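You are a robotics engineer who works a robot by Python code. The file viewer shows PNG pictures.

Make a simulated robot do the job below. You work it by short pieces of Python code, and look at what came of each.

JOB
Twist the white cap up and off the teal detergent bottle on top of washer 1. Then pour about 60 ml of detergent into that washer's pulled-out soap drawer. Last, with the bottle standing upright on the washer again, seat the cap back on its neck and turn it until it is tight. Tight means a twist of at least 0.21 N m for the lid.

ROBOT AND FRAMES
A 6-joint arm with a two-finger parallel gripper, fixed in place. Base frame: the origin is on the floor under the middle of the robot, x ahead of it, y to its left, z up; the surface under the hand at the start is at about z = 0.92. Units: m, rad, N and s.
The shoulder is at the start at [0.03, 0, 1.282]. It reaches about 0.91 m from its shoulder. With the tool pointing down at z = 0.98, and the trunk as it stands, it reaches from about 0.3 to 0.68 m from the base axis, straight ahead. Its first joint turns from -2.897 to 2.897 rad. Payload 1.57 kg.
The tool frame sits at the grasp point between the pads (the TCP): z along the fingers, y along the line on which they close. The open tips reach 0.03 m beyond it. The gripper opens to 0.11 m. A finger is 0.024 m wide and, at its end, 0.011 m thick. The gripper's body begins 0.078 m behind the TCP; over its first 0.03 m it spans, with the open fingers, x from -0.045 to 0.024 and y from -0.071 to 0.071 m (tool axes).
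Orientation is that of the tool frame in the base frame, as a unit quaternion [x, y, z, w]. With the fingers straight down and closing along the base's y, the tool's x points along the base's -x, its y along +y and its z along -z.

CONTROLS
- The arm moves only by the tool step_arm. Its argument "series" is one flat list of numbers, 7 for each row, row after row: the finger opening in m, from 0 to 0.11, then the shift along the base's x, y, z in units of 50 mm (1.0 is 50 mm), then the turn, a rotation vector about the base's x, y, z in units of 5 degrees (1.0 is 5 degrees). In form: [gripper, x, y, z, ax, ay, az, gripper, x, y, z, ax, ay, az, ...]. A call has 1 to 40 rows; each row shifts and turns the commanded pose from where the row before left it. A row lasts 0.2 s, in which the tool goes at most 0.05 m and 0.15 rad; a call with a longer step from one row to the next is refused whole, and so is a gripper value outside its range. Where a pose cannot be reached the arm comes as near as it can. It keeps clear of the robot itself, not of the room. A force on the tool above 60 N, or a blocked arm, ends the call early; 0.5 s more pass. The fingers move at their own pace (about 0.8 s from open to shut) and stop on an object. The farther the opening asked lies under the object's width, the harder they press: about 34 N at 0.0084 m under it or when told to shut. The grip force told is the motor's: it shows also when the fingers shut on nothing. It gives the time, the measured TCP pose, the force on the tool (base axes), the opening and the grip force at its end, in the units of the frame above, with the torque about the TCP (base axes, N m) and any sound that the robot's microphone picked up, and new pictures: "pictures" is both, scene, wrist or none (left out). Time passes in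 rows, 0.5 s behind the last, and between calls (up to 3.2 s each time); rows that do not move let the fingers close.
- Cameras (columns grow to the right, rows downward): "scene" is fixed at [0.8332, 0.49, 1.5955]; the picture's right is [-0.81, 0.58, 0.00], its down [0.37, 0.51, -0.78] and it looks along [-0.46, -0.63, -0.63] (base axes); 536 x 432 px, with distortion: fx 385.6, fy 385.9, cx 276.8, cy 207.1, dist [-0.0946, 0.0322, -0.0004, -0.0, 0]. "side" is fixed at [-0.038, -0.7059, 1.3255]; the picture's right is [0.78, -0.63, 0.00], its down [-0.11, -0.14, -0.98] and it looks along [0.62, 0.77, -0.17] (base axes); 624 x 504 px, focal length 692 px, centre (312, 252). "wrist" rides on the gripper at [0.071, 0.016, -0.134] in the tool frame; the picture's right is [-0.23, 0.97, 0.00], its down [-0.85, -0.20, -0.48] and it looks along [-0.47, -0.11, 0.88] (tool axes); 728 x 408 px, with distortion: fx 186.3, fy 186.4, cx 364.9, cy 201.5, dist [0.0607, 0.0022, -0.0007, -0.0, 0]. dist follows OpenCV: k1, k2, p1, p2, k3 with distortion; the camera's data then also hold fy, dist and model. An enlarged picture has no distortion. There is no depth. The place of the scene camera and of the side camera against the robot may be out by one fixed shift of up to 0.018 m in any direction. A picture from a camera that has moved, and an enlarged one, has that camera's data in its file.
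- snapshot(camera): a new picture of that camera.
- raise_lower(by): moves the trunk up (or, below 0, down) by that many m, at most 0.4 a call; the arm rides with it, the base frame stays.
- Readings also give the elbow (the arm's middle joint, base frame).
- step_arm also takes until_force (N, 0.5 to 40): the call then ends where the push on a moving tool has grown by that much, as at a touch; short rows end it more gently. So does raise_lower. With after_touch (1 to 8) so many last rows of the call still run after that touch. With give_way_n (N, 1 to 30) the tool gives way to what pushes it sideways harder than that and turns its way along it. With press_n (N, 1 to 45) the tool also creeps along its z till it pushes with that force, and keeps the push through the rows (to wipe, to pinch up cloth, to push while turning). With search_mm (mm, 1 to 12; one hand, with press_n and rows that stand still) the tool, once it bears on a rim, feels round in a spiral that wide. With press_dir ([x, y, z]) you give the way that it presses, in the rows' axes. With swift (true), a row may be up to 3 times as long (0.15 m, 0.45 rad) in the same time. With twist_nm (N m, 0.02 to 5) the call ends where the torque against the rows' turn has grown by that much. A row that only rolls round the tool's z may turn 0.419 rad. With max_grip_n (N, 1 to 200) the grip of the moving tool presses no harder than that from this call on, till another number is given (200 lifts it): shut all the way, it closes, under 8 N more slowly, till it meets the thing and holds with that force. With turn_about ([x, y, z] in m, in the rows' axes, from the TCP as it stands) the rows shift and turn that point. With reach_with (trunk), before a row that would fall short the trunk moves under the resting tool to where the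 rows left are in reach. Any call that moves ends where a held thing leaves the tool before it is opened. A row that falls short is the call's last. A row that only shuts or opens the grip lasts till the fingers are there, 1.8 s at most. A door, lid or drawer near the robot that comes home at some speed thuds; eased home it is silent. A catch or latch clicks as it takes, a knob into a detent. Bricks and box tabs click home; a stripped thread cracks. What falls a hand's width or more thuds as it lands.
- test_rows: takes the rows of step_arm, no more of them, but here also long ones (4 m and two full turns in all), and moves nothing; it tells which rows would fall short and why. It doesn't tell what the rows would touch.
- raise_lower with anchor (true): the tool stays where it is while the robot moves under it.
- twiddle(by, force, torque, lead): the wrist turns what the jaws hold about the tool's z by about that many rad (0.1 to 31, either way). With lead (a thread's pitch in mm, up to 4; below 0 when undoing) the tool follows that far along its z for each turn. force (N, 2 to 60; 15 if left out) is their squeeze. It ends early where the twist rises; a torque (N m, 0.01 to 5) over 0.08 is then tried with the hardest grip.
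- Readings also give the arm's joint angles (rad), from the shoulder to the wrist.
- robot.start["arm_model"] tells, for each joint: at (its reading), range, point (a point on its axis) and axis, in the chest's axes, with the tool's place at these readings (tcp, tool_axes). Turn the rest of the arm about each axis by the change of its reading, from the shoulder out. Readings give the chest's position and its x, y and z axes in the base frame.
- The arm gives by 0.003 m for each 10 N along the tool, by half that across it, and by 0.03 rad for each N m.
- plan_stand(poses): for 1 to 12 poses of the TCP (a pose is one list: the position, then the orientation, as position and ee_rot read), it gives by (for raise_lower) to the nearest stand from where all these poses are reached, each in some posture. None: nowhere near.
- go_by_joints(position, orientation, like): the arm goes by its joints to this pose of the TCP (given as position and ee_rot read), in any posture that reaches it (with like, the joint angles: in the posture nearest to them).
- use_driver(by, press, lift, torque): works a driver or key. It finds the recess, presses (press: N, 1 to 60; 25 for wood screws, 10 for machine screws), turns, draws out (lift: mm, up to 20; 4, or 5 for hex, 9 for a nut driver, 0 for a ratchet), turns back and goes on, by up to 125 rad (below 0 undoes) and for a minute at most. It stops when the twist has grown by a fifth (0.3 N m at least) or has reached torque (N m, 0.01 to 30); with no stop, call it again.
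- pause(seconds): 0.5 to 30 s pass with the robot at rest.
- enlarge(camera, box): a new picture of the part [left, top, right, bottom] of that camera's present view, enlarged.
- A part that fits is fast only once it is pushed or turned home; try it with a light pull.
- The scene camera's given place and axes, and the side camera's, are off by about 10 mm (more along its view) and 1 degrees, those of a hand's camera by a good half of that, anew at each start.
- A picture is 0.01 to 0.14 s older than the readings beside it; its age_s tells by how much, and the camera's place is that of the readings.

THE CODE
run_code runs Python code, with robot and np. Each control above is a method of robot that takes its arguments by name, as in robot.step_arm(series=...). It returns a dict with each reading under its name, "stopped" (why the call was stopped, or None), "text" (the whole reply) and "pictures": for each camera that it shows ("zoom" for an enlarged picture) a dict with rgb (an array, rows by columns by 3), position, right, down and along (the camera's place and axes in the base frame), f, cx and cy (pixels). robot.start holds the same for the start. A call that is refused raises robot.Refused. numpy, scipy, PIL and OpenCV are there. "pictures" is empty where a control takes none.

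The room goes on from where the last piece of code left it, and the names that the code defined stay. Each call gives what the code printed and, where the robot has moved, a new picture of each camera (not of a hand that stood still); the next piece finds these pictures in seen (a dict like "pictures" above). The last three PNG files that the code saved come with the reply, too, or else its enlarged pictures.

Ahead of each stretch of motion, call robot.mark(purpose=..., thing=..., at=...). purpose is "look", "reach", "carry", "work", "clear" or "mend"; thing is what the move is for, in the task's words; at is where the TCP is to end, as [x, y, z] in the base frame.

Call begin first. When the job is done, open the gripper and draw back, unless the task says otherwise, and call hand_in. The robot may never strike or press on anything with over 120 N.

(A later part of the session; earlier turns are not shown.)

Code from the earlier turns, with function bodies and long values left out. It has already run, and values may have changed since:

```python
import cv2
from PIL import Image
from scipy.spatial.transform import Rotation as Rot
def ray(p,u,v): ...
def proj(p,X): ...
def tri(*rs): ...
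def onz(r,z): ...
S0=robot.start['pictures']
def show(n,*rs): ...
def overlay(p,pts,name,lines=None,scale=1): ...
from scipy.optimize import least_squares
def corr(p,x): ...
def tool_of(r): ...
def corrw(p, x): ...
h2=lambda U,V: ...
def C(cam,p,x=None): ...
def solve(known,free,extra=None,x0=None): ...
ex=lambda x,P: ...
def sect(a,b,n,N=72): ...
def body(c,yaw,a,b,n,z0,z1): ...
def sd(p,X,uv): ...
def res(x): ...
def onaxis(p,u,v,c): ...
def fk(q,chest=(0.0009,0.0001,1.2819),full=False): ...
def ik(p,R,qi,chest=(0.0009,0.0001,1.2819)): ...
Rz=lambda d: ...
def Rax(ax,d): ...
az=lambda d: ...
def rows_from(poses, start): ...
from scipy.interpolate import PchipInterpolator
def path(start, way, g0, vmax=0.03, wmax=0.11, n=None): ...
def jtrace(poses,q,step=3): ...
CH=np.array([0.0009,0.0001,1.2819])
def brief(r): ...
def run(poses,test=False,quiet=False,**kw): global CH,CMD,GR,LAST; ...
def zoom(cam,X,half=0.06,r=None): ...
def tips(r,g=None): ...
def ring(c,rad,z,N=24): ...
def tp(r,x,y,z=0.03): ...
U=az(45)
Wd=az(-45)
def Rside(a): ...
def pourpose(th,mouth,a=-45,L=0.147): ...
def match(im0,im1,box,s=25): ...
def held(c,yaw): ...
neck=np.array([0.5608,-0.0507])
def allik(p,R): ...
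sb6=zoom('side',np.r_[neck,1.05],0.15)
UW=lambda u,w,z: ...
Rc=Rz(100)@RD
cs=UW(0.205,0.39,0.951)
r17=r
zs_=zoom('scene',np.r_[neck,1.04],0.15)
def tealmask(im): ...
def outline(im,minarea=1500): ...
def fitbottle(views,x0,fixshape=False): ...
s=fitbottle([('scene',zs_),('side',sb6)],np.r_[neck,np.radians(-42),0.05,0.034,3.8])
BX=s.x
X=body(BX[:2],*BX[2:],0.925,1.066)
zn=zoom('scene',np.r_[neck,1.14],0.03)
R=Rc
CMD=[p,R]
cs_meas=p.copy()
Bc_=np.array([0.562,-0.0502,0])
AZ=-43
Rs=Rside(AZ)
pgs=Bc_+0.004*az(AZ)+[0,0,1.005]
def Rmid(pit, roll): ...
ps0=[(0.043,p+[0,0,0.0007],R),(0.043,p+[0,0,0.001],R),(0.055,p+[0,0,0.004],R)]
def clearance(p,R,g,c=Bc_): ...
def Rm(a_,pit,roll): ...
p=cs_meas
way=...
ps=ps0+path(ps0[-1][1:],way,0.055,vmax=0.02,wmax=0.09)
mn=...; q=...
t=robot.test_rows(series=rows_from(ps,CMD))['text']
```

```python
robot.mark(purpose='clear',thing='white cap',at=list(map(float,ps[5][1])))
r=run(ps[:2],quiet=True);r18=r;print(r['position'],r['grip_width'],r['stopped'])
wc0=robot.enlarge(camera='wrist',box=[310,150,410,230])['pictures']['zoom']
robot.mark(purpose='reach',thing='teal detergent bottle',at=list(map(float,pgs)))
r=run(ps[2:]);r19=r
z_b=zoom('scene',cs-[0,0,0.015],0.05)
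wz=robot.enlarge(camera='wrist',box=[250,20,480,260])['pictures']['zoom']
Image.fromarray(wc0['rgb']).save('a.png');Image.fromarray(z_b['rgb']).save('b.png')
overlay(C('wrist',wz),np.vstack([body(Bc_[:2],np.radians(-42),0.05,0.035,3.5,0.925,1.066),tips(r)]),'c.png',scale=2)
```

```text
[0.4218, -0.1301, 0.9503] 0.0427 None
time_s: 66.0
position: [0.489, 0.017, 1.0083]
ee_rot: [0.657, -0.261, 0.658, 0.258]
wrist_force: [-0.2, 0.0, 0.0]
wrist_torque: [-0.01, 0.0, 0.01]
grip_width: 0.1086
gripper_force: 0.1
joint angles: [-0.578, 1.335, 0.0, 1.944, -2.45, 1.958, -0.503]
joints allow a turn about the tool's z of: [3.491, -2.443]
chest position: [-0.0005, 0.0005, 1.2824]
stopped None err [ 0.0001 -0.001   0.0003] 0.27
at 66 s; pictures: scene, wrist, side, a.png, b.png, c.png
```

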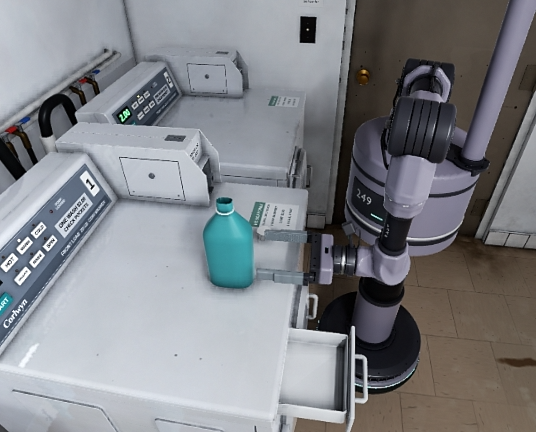

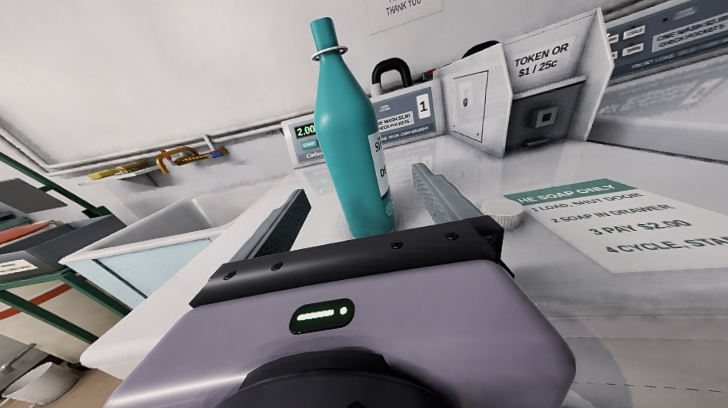

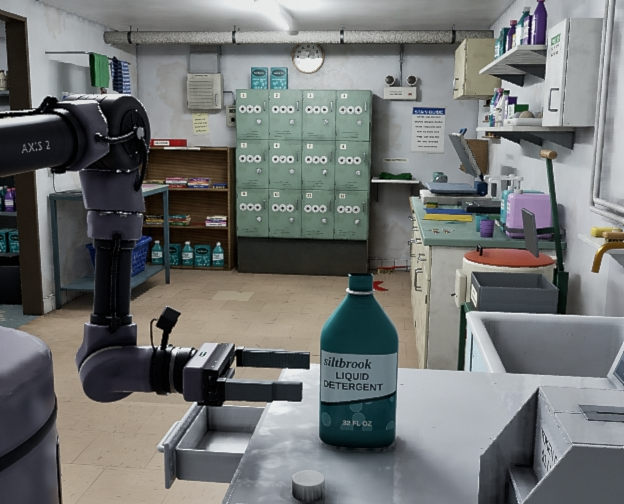

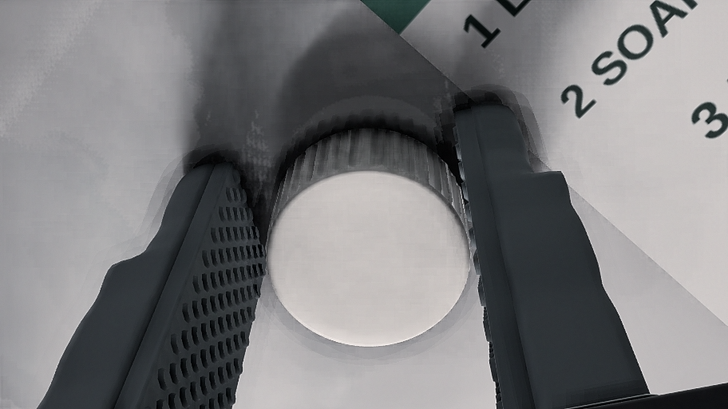

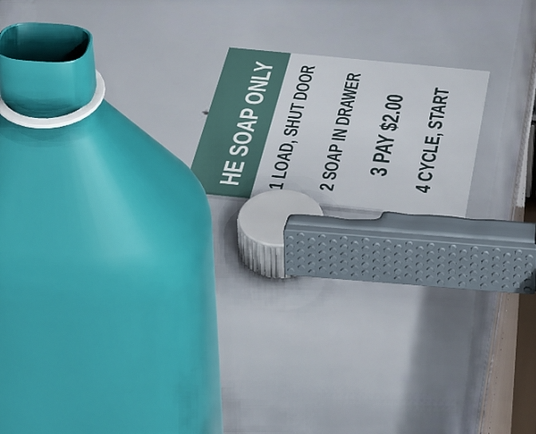

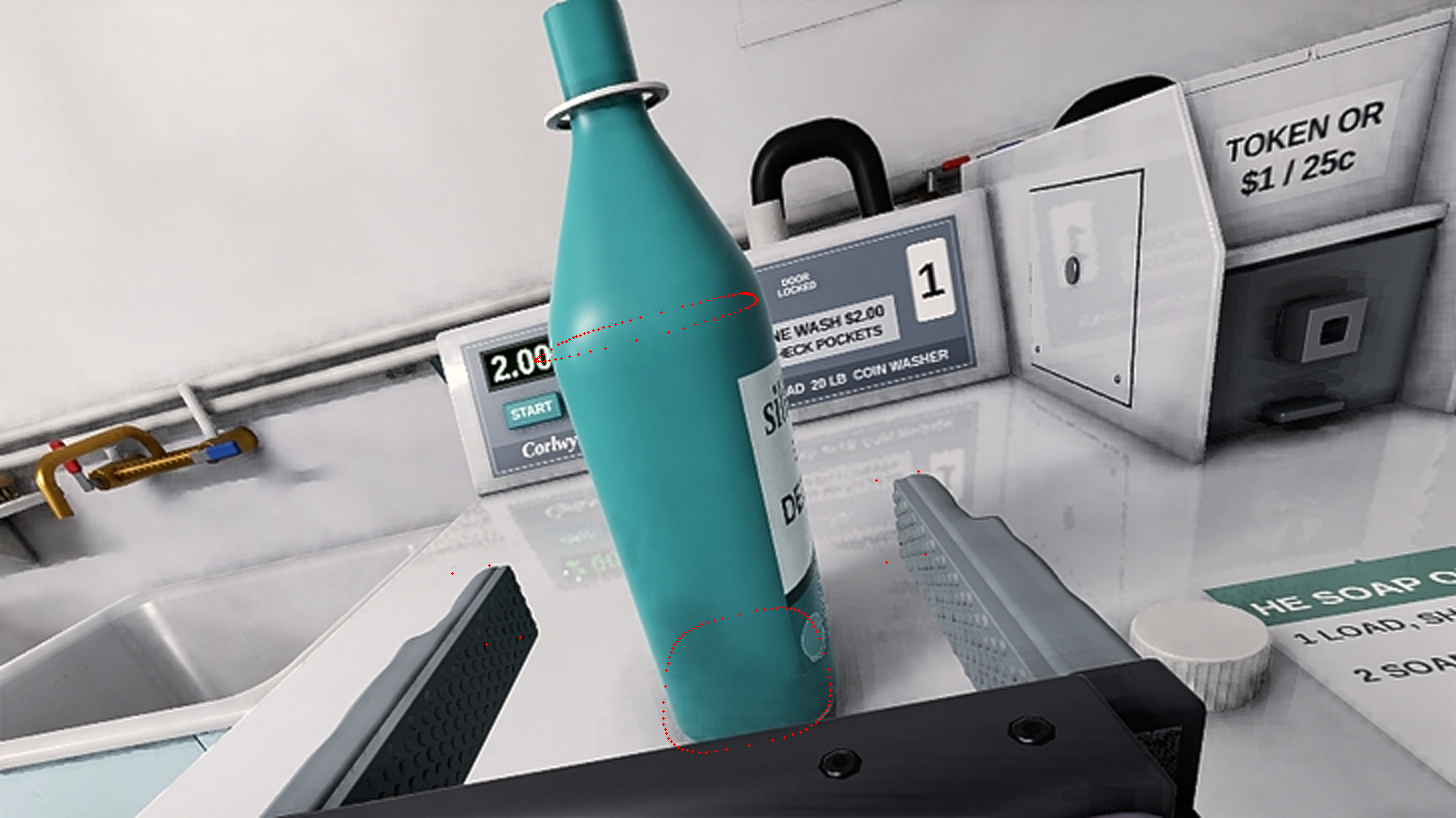

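```python
capzoom_side=zoom('side',cs_meas-[0,0,0.02],0.04)
pgs=Bc_+0.003*az(AZ)+[0,0,1.002]
robot.mark(purpose='reach',thing='teal detergent bottle',at=list(map(float,pgs)))
ps=path(CMD,[(0.11,pgs-0.05*az(AZ),Rs),(0.092,pgs,Rs)],0.11,vmax=0.018)
r=run(ps+[(0.092,pgs,Rs),(0.0,pgs,Rs)]);r20=r
gs0={c:zoom(c,np.r_[neck,1.05],0.15) for c in('scene','side')}
gw0=robot.snapshot(camera='wrist')['pictures']['wrist']
robot.mark(purpose='carry',thing='teal detergent bottle',at=list(map(float,pgs+[0,0,0.022])))
r=run([(0.0,pgs+[0,0,z],Rs) for z in (0.002,0.005,0.009,0.014,0.018,0.021,0.022)]);r21=r
def weigh(s):
    r=robot.pause(seconds=s);k=[k for k in r if k.startswith('mean force')][0]
    print('weigh',s,r[k],r['wrist_torque'],r['time_s']);return r[k][2]
w_=[weigh(10)]
gs1={c:zoom(c,np.r_[neck,1.05],0.15) for c in('scene','side')}
Image.fromarray(np.hstack([gs0['side']['rgb'],gs1['side']['rgb']])).save('a.png')
Image.fromarray(np.hstack([gs0['scene']['rgb'],gs1['scene']['rgb']])).save('b.png')
```

```text
time_s: 69.1
position: [0.5637, -0.0517, 1.0025]
ee_rot: [0.658, -0.26, 0.657, 0.26]
wrist_force: [1.7, 2.4, -0.5]
mean force: [0.83, 0.98, 0.06]
wrist_torque: [-0.12, -0.14, 0.08]
grip_width: 0.0696
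gripper_force: 34.0
joint angles: [-0.307, 1.356, 0.0, 1.801, -2.704, 1.922, -0.607]
joints allow a turn about the tool's z of: [3.491, -2.269]
chest position: [-0.0002, 0.0008, 1.2824]
stopped None err [-0.0005  0.0005  0.0005] 0.17
time_s: 71.3
position: [0.5631, -0.0529, 1.0238]
ee_rot: [0.658, -0.26, 0.657, 0.26]
wrist_force: [-0.6, 0.1, -10.3]
wrist_torque: [0.0, -0.02, 0.03]
grip_width: 0.0696
gripper_force: 34.0
joint angles: [-0.307, 1.292, 0.0, 1.862, -2.702, 1.92, -0.609]
joints allow a turn about the tool's z of: [3.491, -2.269]
chest position: [-0.0007, -0.0004, 1.2812]
stopped None err [-0.0011 -0.0007 -0.0002] 0.17
weigh 10 [-0.07, -0.04, -11.02] [0.0, -0.06, -0.01] 81.3
at 81 s; pictures: scene, wrist, side, a.png, b.png
```

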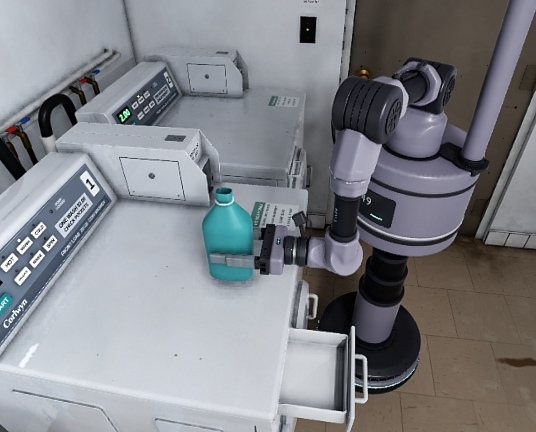

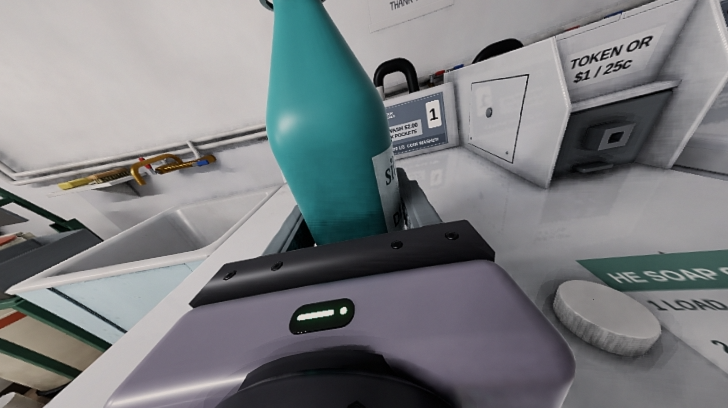

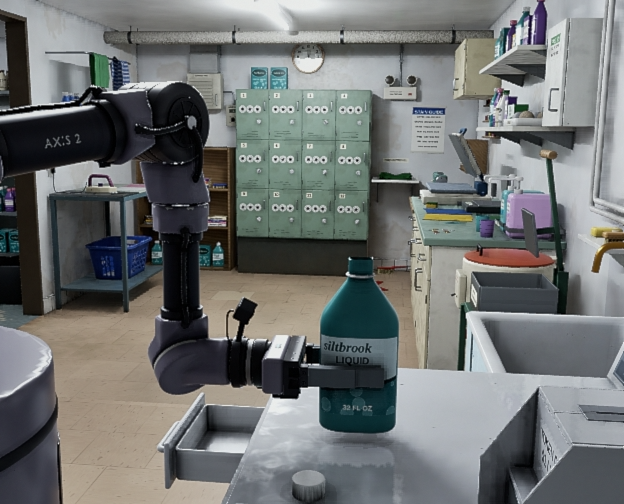

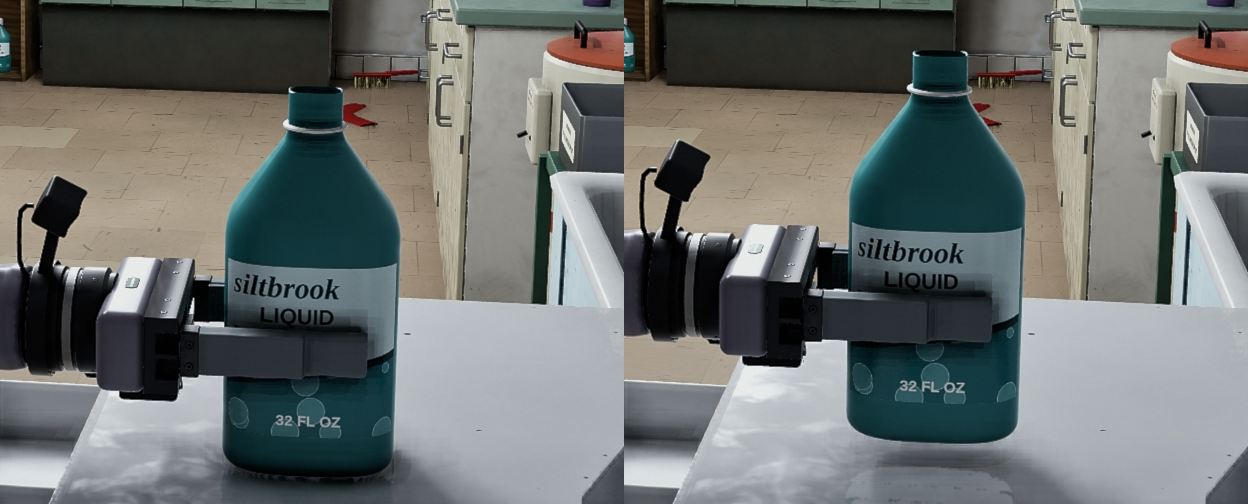

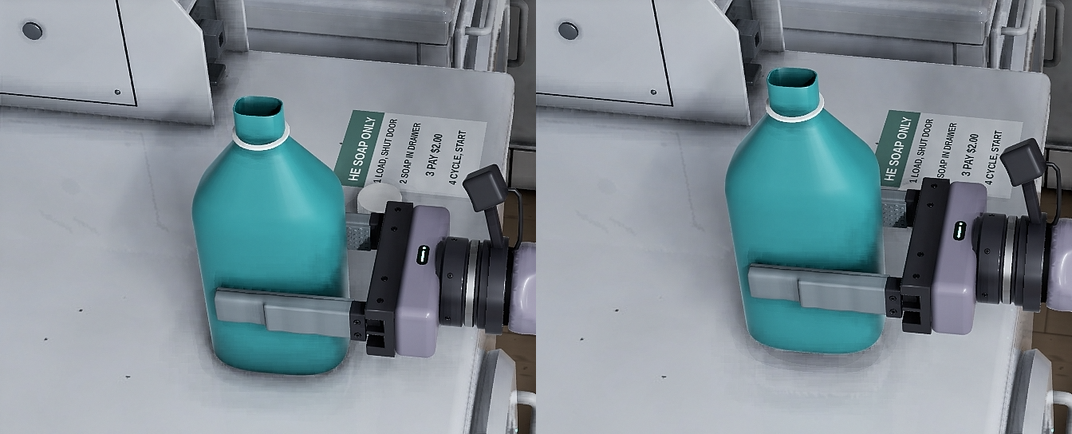

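```python
def interior(n=3.5,wall=0.001):
    zs=np.arange(0.0025,0.227,0.001);g=np.arange(-0.0495,0.05,0.001);X,Y=np.meshgrid(g,g);out=[]
    for z in zs:
        a_=np.interp(z,[0,0.005,0.145,0.155,0.203,0.227],[0.045,0.05,0.05,0.046,0.016,0.016]);b_=a_*0.71
        m=(abs(X)/(a_-wall))**n+(abs(Y)/(b_-wall))**n<1;out.append(np.c_[Y[m],np.full(m.sum(),z)])
    return np.vstack(out)
V=interior();print('capacity ml',len(V)/1000)
for th in (0,20,30,40,50,55,60,65,70,75,80,85,90):
    t=np.radians(th);hh=-V[:,0]*np.sin(t)+V[:,1]*np.cos(t);lip=-0.0105*np.sin(t)+0.227*np.cos(t)
    print(th,round((hh<lip).sum()/1000))
# obstacles as boxes in (u,w,z)
OB={'panel':([0.419,0.136,0.74],[0.63,0.153,0.869]),'handle':([0.46,0.10,0.81],[0.59,0.14,0.85]),'tray':([0.433,0.15,0.78],[0.617,0.29,0.854]),'washer':([-0.02,0.288,0],[0.67,1,0.92])}
L_M=0.227-(1.002-0.92)
def geom(p,R):
    G=[[x,y,z] for x in(-.012,.012) for y in(-.053,.053) for z in np.linspace(-0.07,0.03,6)]
    G+=[[x,y,z] for x in np.linspace(-.045,.024,5) for y in np.linspace(-.071,.071,9) for z in np.linspace(-0.078,-0.125,6)]
    G+=[[x,y,z] for x in(.05,.075,.1) for y in(-.01,.02,.045) for z in(-0.11,-0.135,-0.16)]
    for s_ in np.arange(0,0.2271,0.005):
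        a_=np.interp(s_,[0,0.145,0.203,0.227],[0.05,0.05,0.019,0.016])
        G+=[[s_-0.082,yy,zz-0.003] for zz,yy in sect(a_,a_*0.71,3.5,16)]
    X=p+np.array(G)@R.T;X=np.c_[X@U,X@Wd,X[:,2]]
    return {k:round(np.linalg.norm(np.maximum(np.maximum(np.array(lo)-X,X-np.array(hi)),0),axis=1).min(),3) for k,(lo,hi) in OB.items()}
def pp(th,u=0.503,w=0.222,z=None):
    if z is None: z=np.interp(th,[0,15,30,45,60,75,90],[1.165,1.135,1.095,1.055,1.018,0.985,0.955])
    R=Rax(az(-45),-th)@Rside(-45);return UW(u,w+0.003,z)-R[:,0]*L_M,R
for th in (0,15,30,45,55,60,65,70,75,80,90): print(th,geom(*pp(th)),np.round(ik(*pp(th),np.array(r21['joint angles']),CH)[0],2))
```

```text
capacity ml 1062.128
0 1062
20 1060
30 1059
40 1057
50 1055
55 1053
60 1047
65 1024
70 982
75 907
80 753
85 545
90 346
0 {'panel': np.float64(0.072), 'handle': np.float64(0.094), 'tray': np.float64(0.084), 'washer': np.float64(0.024)} [-0.87  1.39  0.    1.41 -2.13  1.95 -0.97]
15 {'panel': np.float64(0.047), 'handle': np.float64(0.069), 'tray': np.float64(0.053), 'washer': np.float64(0.016)} [-0.87  1.42  0.    1.51 -2.11  1.94 -1.1 ]
30 {'panel': np.float64(0.026), 'handle': np.float64(0.045), 'tray': np.float64(0.03), 'washer': np.float64(0.016)} [-0.88  1.46  0.    1.58 -2.1   1.92 -1.24]
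45 {'panel': np.float64(0.001), 'handle': np.float64(0.044), 'tray': np.float64(0.022), 'washer': np.float64(0.016)} [-0.89  1.5   0.    1.64 -2.08  1.91 -1.4 ]
55 {'panel': np.float64(0.014), 'handle': np.float64(0.052), 'tray': np.float64(0.034), 'washer': np.float64(0.016)} [-0.89  1.51  0.    1.68 -2.08  1.9  -1.52]
60 {'panel': np.float64(0.018), 'handle': np.float64(0.053), 'tray': np.float64(0.036), 'washer': np.float64(0.016)} [-0.89  1.51  0.    1.7  -2.07  1.9  -1.59]
65 {'panel': np.float64(0.019), 'handle': np.float64(0.055), 'tray': np.float64(0.039), 'washer': np.float64(0.016)} [-0.9   1.51  0.    1.72 -2.07  1.9  -1.66]
70 {'panel': np.float64(0.02), 'handle': np.float64(0.06), 'tray': np.float64(0.039), 'washer': np.float64(0.016)} [-0.9   1.51  0.    1.73 -2.07  1.89 -1.73]
75 {'panel': np.float64(0.022), 'handle': np.float64(0.066), 'tray': np.float64(0.042), 'washer': np.float64(0.017)} [-0.9   1.51  0.    1.75 -2.06  1.89 -1.8 ]
80 {'panel': np.float64(0.027), 'handle': np.float64(0.072), 'tray': np.float64(0.048), 'washer': np.float64(0.018)} [-0.9   1.5   0.    1.76 -2.06  1.89 -1.88]
90 {'panel': np.float64(0.04), 'handle': np.float64(0.085), 'tray': np.float64(0.059), 'washer': np.float64(0.023)} [-0.9   1.49  0.    1.79 -2.06  1.89 -2.05]
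at 81 s; pictures: none, as the robot has not moved
```

```python
from scipy.interpolate import CubicSpline
zf_=PchipInterpolator([0,15,30,45,60,75,90],[1.17,1.152,1.119,1.08,1.032,0.993,0.962])
def pq(th): return pp(th,u=0.503,w=0.220,z=float(zf_(th)))
for th in (0,15,30,38,45,52,60,70,80): print(th,geom(*pq(th)))
p0,R0=pq(0)
ps=path(CMD,[(0.0,(CMD[0]+p0)/2+[0,0,0.004],Rside(-44)),(0.0,p0,R0)],0.0,vmax=0.016)
print(len(ps),min(min(geom(p_,R_).values()) for g,p_,R_ in ps))
tl=[(0.0,*pq(t)) for t in (1,3,6,9,12,15,18,21,24,27,29,30)]
run(ps+tl,test=True)
robot.mark(purpose='carry',thing='teal detergent bottle',at=list(map(float,p0)))
r=run(ps,quiet=True);print(r['stopped'],r['position'])
robot.mark(purpose='work',thing='pour detergent into the soap drawer',at=list(map(float,pq(70)[0])))
r=run(tl);TH=30
def look():
    a_=robot.enlarge(camera='scene',box=[245,290,385,425])['pictures']['zoom'];b_=robot.enlarge(camera='side',box=[140,350,320,504])['pictures']['zoom']
    return a_,b_
w_.append(weigh(5));L30=look()
```

```text
0 {'panel': np.float64(0.076), 'handle': np.float64(0.098), 'tray': np.float64(0.089), 'washer': np.float64(0.029)}
15 {'panel': np.float64(0.062), 'handle': np.float64(0.084), 'tray': np.float64(0.07), 'washer': np.float64(0.022)}
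30 {'panel': np.float64(0.047), 'handle': np.float64(0.069), 'tray': np.float64(0.052), 'washer': np.float64(0.018)}
38 {'panel': np.float64(0.037), 'handle': np.float64(0.059), 'tray': np.float64(0.052), 'washer': np.float64(0.018)}
45 {'panel': np.float64(0.026), 'handle': np.float64(0.061), 'tray': np.float64(0.044), 'washer': np.float64(0.018)}
52 {'panel': np.float64(0.027), 'handle': np.float64(0.066), 'tray': np.float64(0.047), 'washer': np.float64(0.018)}
60 {'panel': np.float64(0.028), 'handle': np.float64(0.066), 'tray': np.float64(0.049), 'washer': np.float64(0.018)}
70 {'panel': np.float64(0.028), 'handle': np.float64(0.066), 'tray': np.float64(0.047), 'washer': np.float64(0.019)}
80 {'panel': np.float64(0.032), 'handle': np.float64(0.076), 'tray': np.float64(0.052), 'washer': np.float64(0.02)}
19 0.022
every row is in reach
None [0.5118, 0.1957, 1.0257]
time_s: 88.5
position: [0.4602, 0.1474, 0.9939]
ee_rot: [0.702, -0.095, 0.559, 0.431]
wrist_force: [0.2, -0.1, -11.4]
wrist_torque: [0.0, -0.06, 0.0]
grip_width: 0.0696
gripper_force: 34.2
joint angles: [-0.888, 1.393, 0.0, 1.653, -2.084, 1.92, -1.237]
joints allow a turn about the tool's z of: [4.189, -1.745]
chest position: [-0.0007, -0.0001, 1.2812]
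stopped None err [-0.0019  0.0007  0.0005] 0.4
weigh 5 [0.02, -0.08, -11.09] [0.01, -0.02, 0.0] 93.5
at 93 s; pictures: scene, wrist, side, 137_zoom.png, 138_zoom.png
```

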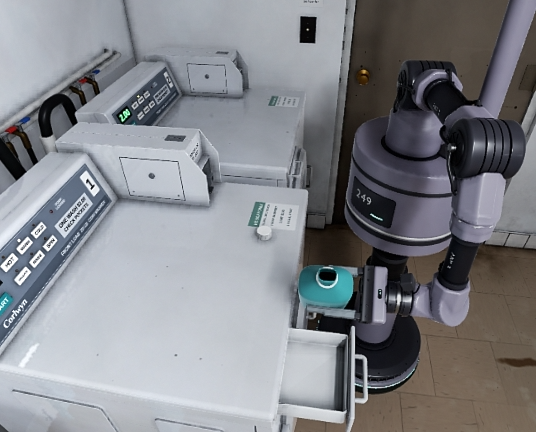

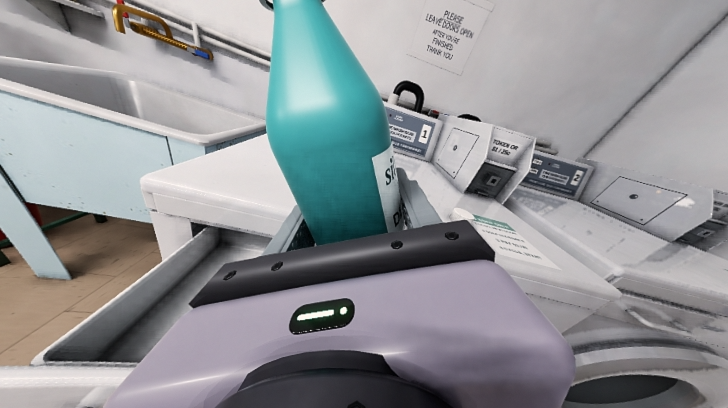

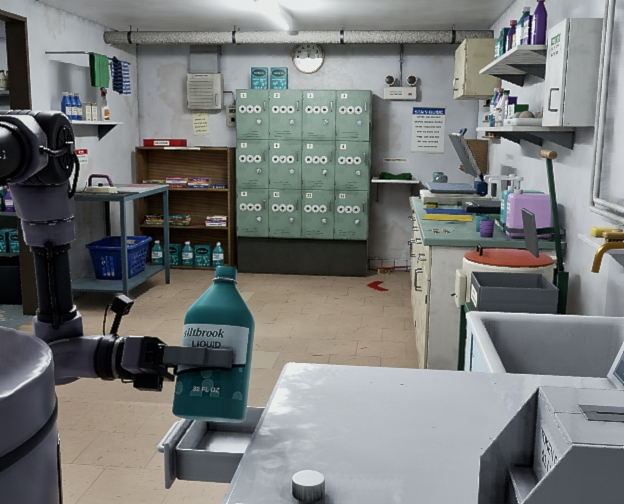

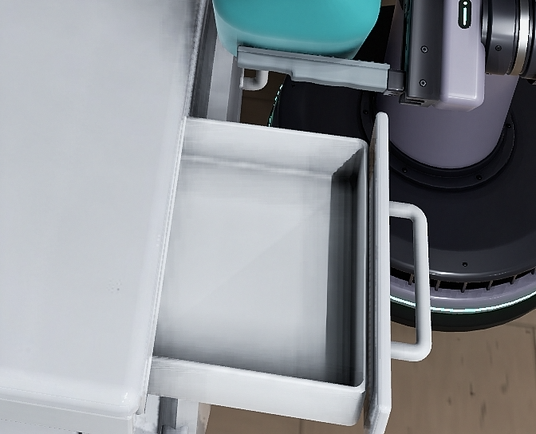

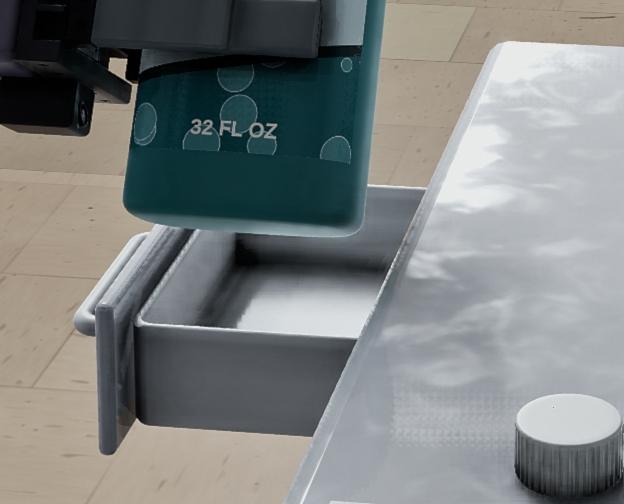

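```python
def mouth(th):
    p,R=pq(th);return p+R@[L_M,0,-0.003]
def look(th,name='a.png'):
    a_=robot.enlarge(camera='scene',box=[255,265,385,425])['pictures']['zoom'];m=zoom('scene',mouth(th),0.03);b_=robot.enlarge(camera='side',box=[150,330,310,490])['pictures']['zoom']
    Image.fromarray(np.hstack([a_['rgb'],m['rgb'],cv2.resize(b_['rgb'],(537,434))])).save(name)
    return a_,m,b_
m=mouth(30);print(proj(C('scene',S0['scene']),m),proj(C('side',S0['side']),m))
def tilt(to,rate=2.0,hold=0,**kw):
    global TH
    n=max(1,int(np.ceil(abs(to-TH)/rate)));ps=[(0.0,*pq(t)) for t in np.linspace(TH,to,n+1)[1:]]
    r=run(ps+[ps[-1]]*hold,quiet=True,**kw);TH=to
    print('tilt',to,r['stopped'],r['wrist_force'],r.get('mean force'),r['wrist_torque'],r['time_s'],[l for l in r['text'].split('\n') if 'sound' in l or 'heard' in l]);return r
robot.mark(purpose='work',thing='pour detergent into the soap drawer',at=list(map(float,pq(70)[0])))
r=tilt(45,2.0);w_.append(weigh(3));L45=look(45)
```

```text
[[326.9966 275.68  ]] [[226.6705 270.5791]]
tilt 45 None [1.2, -0.4, -11.1] None [-0.03, -0.05, -0.04] 95.4 []
weigh 3 [-0.12, 0.14, -10.96] [-0.01, -0.04, 0.02] 98.4
at 98 s; pictures: scene, wrist, side, a.png
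```

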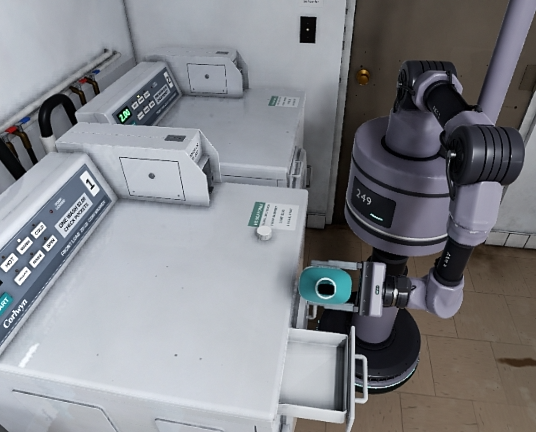

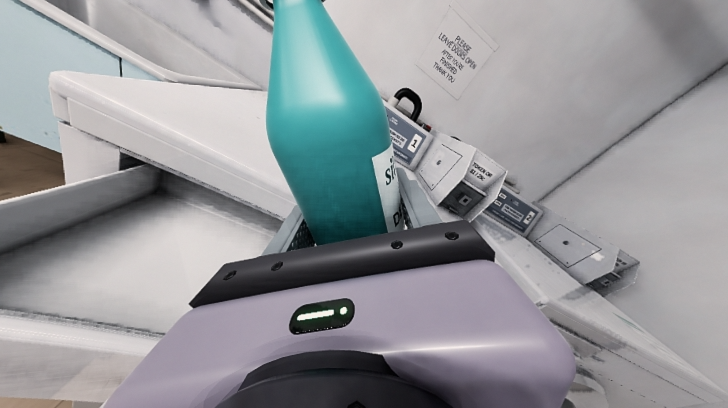

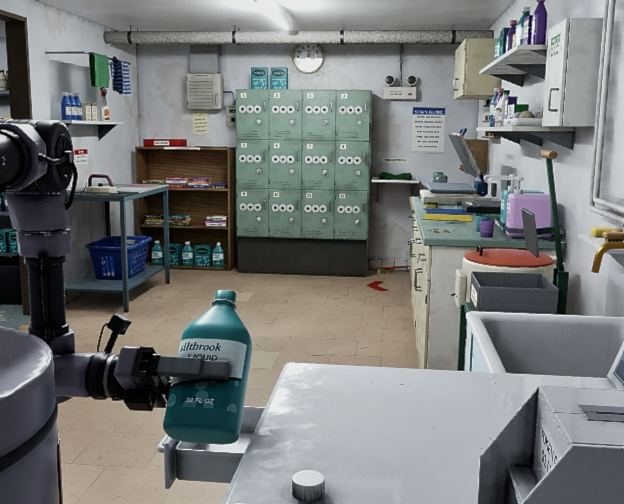

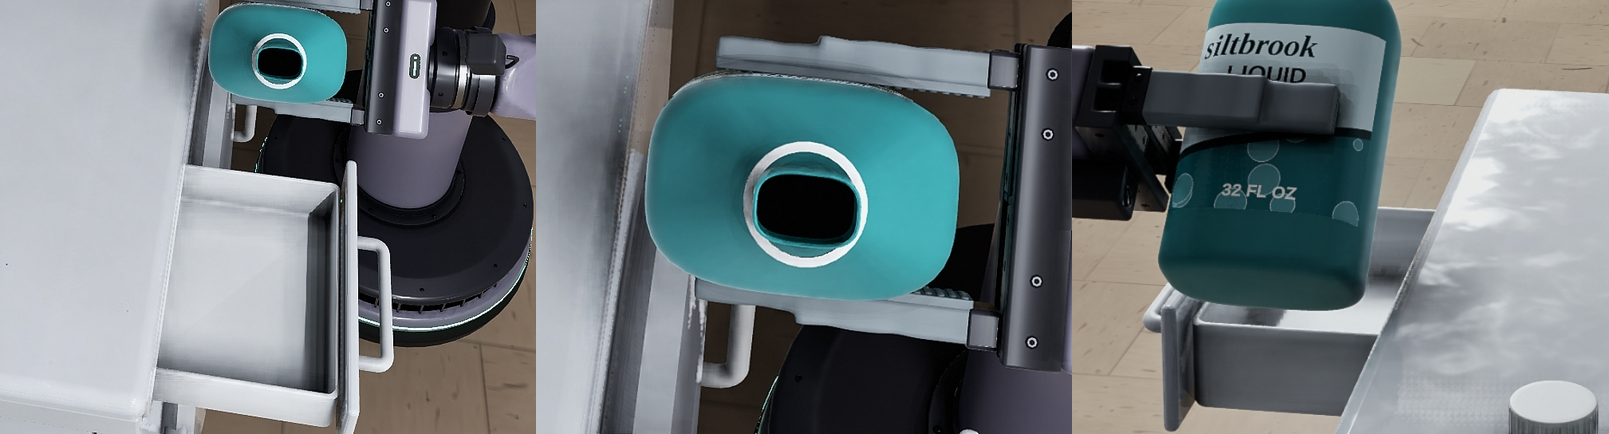

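```python
def drawer_state(p):
    pc=C('scene',p);poly=proj(pc,[UW(0.46,0.18,0.80),UW(0.46,0.275,0.80),UW(0.555,0.275,0.80),UW(0.555,0.18,0.80)])
    m=np.zeros(p['rgb'].shape[:2],np.uint8);cv2.fillConvexPoly(m,poly.astype(np.int32),1)
    im=cv2.GaussianBlur(p['rgb'],(3,3),0).astype(int)[m>0];ch=im.max(1)-im.min(1)
    return int((ch>28).sum()),im.mean(0).round(),len(im)
def mouth_state(th):
    p=zoom('scene',mouth(th),0.03);pc=C('scene',p);P_,R=pq(th)
    uv=proj(pc,mouth(th))[0]+MO;im=p['rgb'][int(uv[1])-12:int(uv[1])+12,int(uv[0])-20:int(uv[0])+20]
    return im.reshape(-1,3).mean(0).round()
MO=np.array([808-536,207])-proj(C('scene',L45[1]),mouth(45))[0];print(MO)
print(drawer_state(L45[0]))
for to in (50,54,57,59.5,62):
    r=tilt(to,1.5)
    a_=robot.enlarge(camera='scene',box=[255,265,385,425])['pictures']['zoom'];d=drawer_state(a_);print(d,mouth_state(to))
    if d[0]>15 or abs(d[1]-drawer_state(L45[0])[1]).max()>25: break
w_.append(weigh(3));Lx=look(TH)
```

```text
[ 6.0432 -9.9404]
(0, array([201., 205., 210.]), 12296)
tilt 50 None [0.1, -0.4, -10.2] None [-0.01, -0.01, -0.01] 99.9 []
(0, array([201., 205., 211.]), 12296) [2. 2. 3.]
tilt 54 None [0.1, 0.3, -11.4] None [0.0, 0.0, -0.02] 100.9 []
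(0, array([201., 205., 210.]), 12296) [2. 2. 3.]
tilt 57 None [0.6, -0.4, -11.1] None [-0.05, -0.01, 0.07] 101.6 []
(0, array([201., 205., 210.]), 12296) [2. 2. 3.]
tilt 59.5 None [0.0, -0.4, -10.4] None [0.0, -0.01, 0.03] 102.3 []
(0, array([201., 205., 210.]), 12296) [ 3.  7. 13.]
tilt 62 None [-0.5, 0.3, -10.1] None [-0.04, 0.01, 0.03] 103.2 []
(0, array([201., 205., 211.]), 12296) [13. 21. 29.]
weigh 3 [0.04, 0.08, -10.94] [-0.04, -0.04, -0.02] 106.2
at 106 s; pictures: scene, wrist, side, a.png
```

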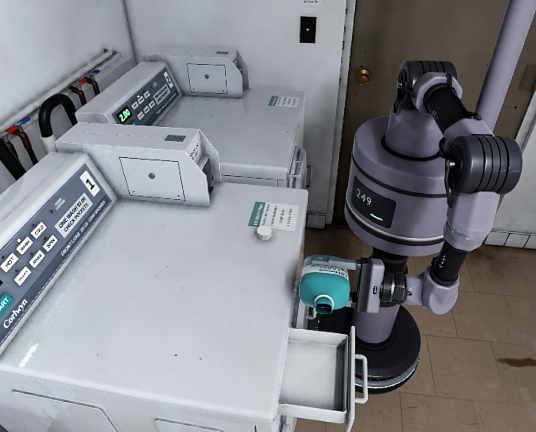

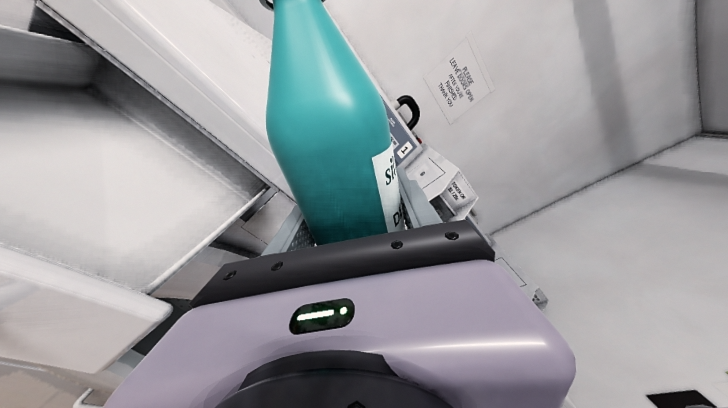

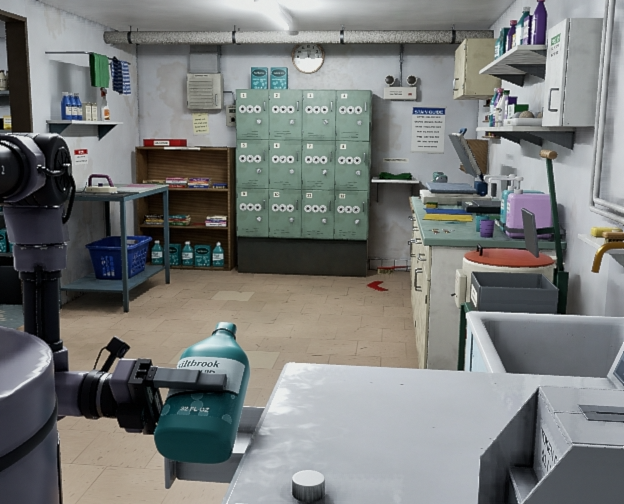

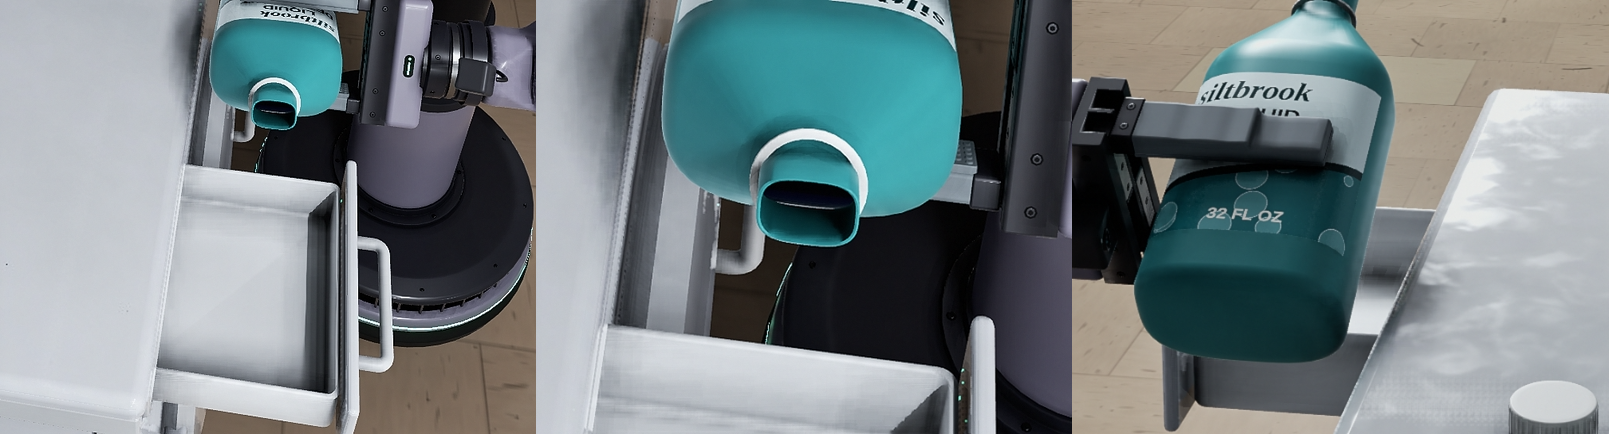

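```python
w_.append(weigh(15));dur=[10,5,3,3,15];W0=np.average(w_,weights=dur);print('baseline',W0)
ms=[]
for to in (63.5,65,66.5,68,69):
    r=tilt(to,0.75)
    a_=robot.enlarge(camera='scene',box=[255,265,385,425])['pictures']['zoom'];d=drawer_state(a_);print(d)
    ms.append(zoom('scene',mouth(to),0.03)['rgb'][120:330,170:380])
    if d[0]>15: break
Lx=look(TH);Image.fromarray(np.hstack(ms)).save('b.png')
```

```text
weigh 15 [0.06, -0.02, -11.06] [-0.04, -0.01, -0.02] 121.2
baseline -11.034722222222221
tilt 63.5 None [-0.1, -0.7, -11.0] None [-0.03, 0.0, -0.01] 122.0 []
(0, array([201., 205., 211.]), 12296)
tilt 65 None [0.8, 0.1, -11.4] None [-0.03, -0.05, 0.0] 122.8 []
(0, array([201., 206., 211.]), 12296)
tilt 66.5 None [0.3, -0.4, -10.9] None [-0.06, -0.03, -0.04] 123.7 []
(0, array([201., 206., 211.]), 12296)
tilt 68 None [-0.4, -0.4, -10.8] None [-0.01, -0.01, 0.02] 124.3 []
(0, array([201., 206., 211.]), 12296)
tilt 69 None [0.9, 0.5, -11.2] None [-0.06, -0.02, 0.0] 124.9 []
(0, array([201., 206., 211.]), 12296)
at 125 s; pictures: scene, wrist, side, a.png, b.png
```

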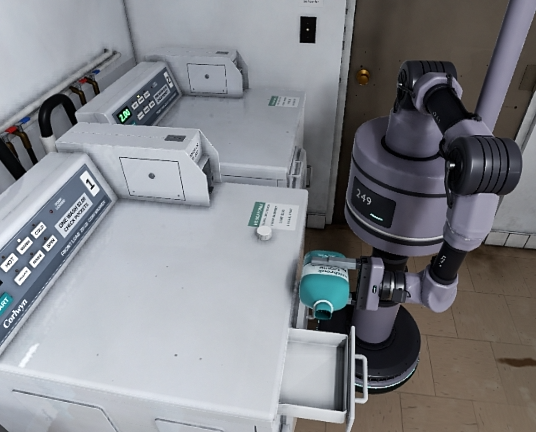

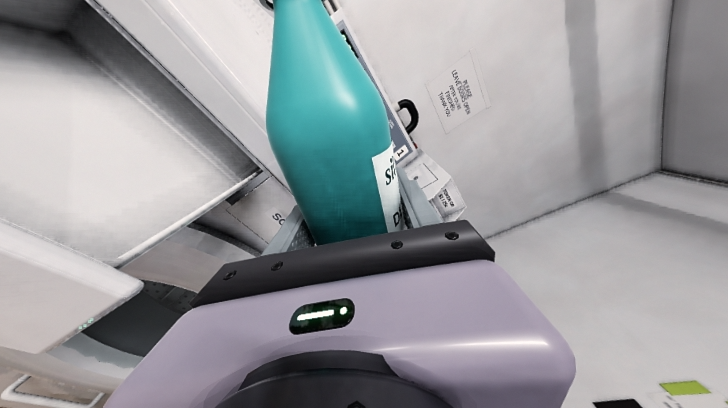

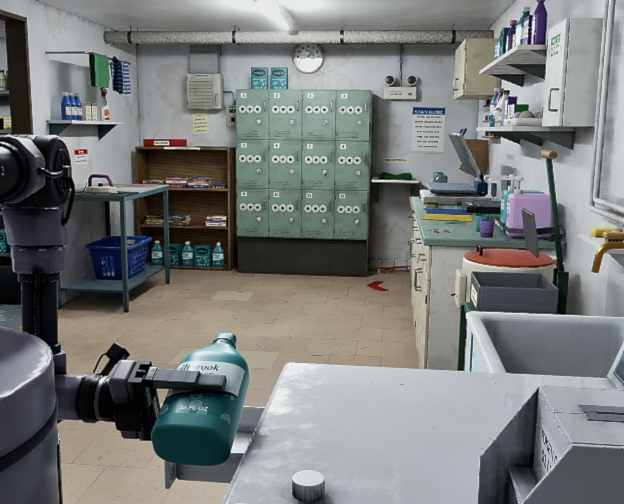

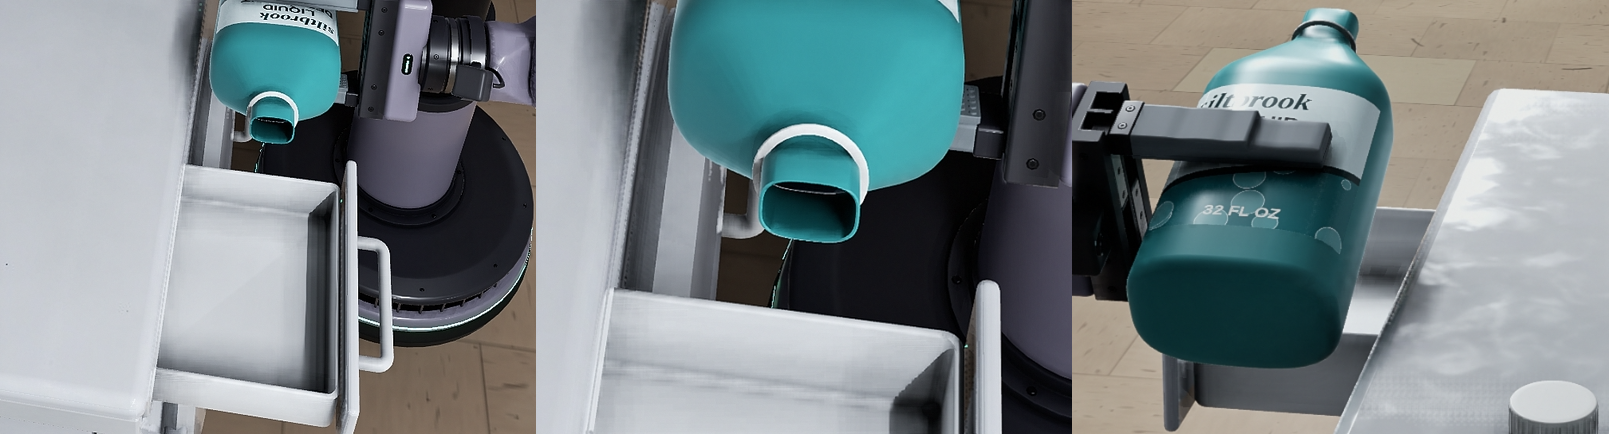

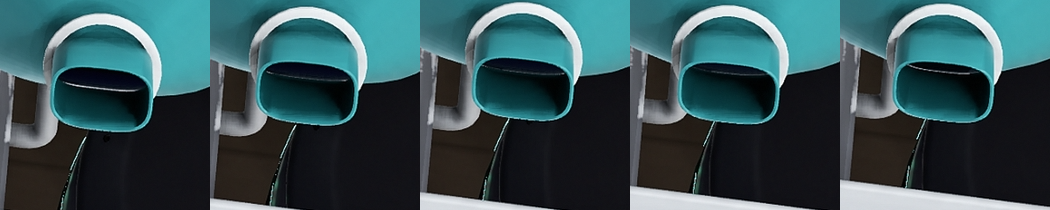

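```python
ms=[]
for to in np.arange(70,80.1,1.0):
    r=tilt(float(to),0.5)
    a_=robot.enlarge(camera='scene',box=[255,265,385,425])['pictures']['zoom'];d=drawer_state(a_);print(d)
    ms.append(a_['rgb'][80:400,190:330])
    if d[0]>5 or abs(d[1]-[201,205,211]).max()>3: break
Lx=look(TH);Image.fromarray(np.hstack(ms)).save('b.png')
```

```text
tilt 70.0 None [-0.5, 0.2, -11.7] None [-0.06, 0.02, -0.01] 125.5 []
(0, array([201., 206., 211.]), 12296)
tilt 71.0 None [-0.9, 0.0, -10.3] None [-0.03, 0.0, 0.01] 126.4 []
(0, array([201., 205., 211.]), 12296)
tilt 72.0 None [0.0, 0.1, -9.6] None [-0.06, -0.03, 0.02] 127.1 []
(0, array([201., 206., 211.]), 12296)
tilt 73.0 None [-0.9, 0.2, -10.9] None [-0.05, -0.03, 0.03] 127.8 []
(0, array([201., 206., 211.]), 12296)
tilt 74.0 None [0.3, -0.3, -11.0] None [-0.02, -0.03, 0.0] 129.2 []
(0, array([201., 206., 211.]), 12296)
tilt 75.0 None [1.0, -0.1, -11.3] None [-0.05, -0.03, 0.03] 130.7 []
(0, array([201., 206., 211.]), 12296)
tilt 76.0 None [0.8, -0.4, -11.2] None [-0.08, -0.03, -0.02] 132.4 []
(0, array([201., 206., 211.]), 12296)
tilt 77.0 None [0.8, -0.1, -10.6] None [-0.05, -0.02, -0.04] 133.9 []
(0, array([201., 206., 211.]), 12296)
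tilt 78.0 None [-0.3, 0.8, -10.8] None [-0.04, 0.01, -0.05] 135.6 []
(825, array([194., 202., 209.]), 12296)
at 138 s; pictures: scene, wrist, side, a.png, b.png
```

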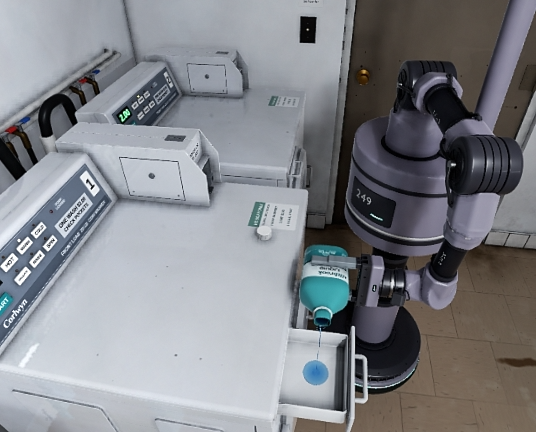

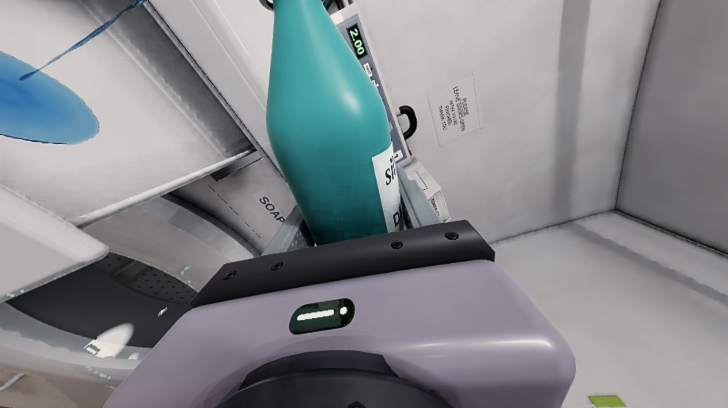

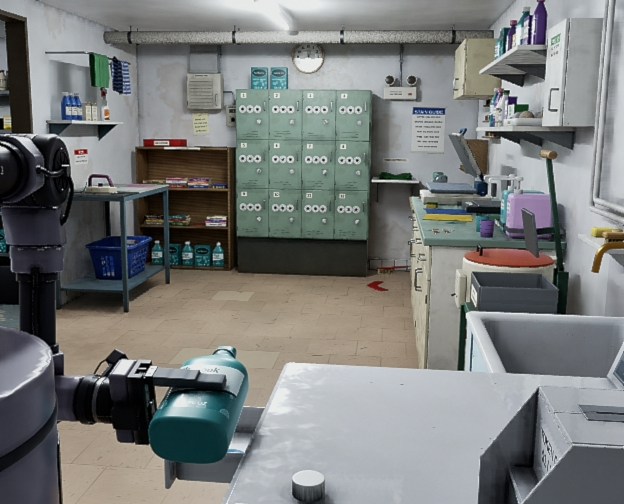

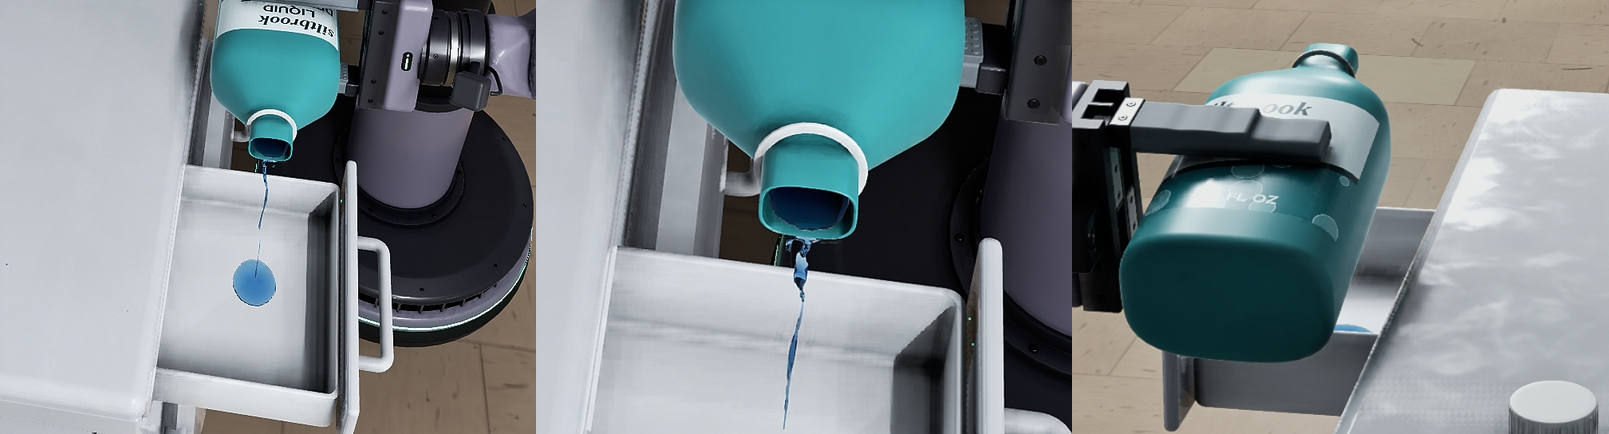

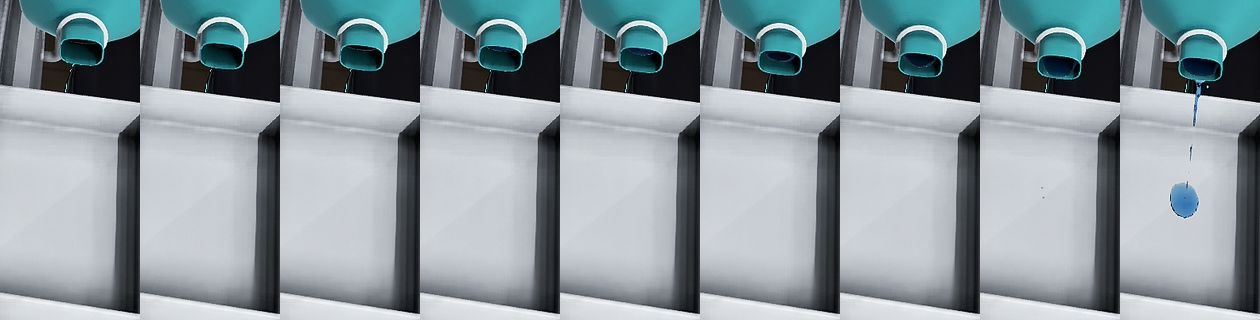

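```python
def puddle(p=None):
    if p is None: p=robot.enlarge(camera='scene',box=[255,265,385,425])['pictures']['zoom']
    pc=C('scene',p);im=p['rgb'].astype(int);m=((im[...,2]-im[...,0])>30)&(im[...,2]>im[...,1]+5);m[:195]=0;m[:,345:]=0
    m=cv2.morphologyEx(m.astype(np.uint8),cv2.MORPH_OPEN,np.ones((7,7),np.uint8))
    cs_=cv2.findContours(m,cv2.RETR_EXTERNAL,cv2.CHAIN_APPROX_NONE)[0]
    if not cs_: return 0,p
    c_=max(cs_,key=cv2.contourArea)[:,0];X=np.array([onz(ray(pc,*q_),0.797)[:2] for q_ in c_],np.float32)
    return round(cv2.contourArea(X)*1e4,1),p
print('area',puddle(Lx[0])[0],puddle()[0])
hist=[];ms=[]
for k in range(4):
    w=weigh(2.5);a_,p_=puddle();hist.append((w-W0,a_));ms.append(p_['rgb'][80:420,140:360]);print('lost',round(w-W0,2),'area',a_)
    if w-W0>0.55: r=tilt(72,2);break
Image.fromarray(np.hstack(ms)).save('b.png');Lx=look(TH)
```

```text
area 11.4 43.2
weigh 2.5 [0.1, 0.14, -11.0] [-0.06, -0.01, -0.02] 142.4
lost 0.03 area 43.1
weigh 2.5 [0.01, 0.07, -10.8] [-0.07, -0.05, -0.02] 144.9
lost 0.23 area 43.2
weigh 2.5 [0.04, -0.01, -10.79] [-0.06, -0.03, -0.01] 147.4
lost 0.24 area 43.1
weigh 2.5 [-0.03, 0.09, -10.98] [-0.01, -0.01, 0.07] 149.9
lost 0.05 area 43.1
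at 150 s; pictures: scene, wrist, side, b.png, a.png
```

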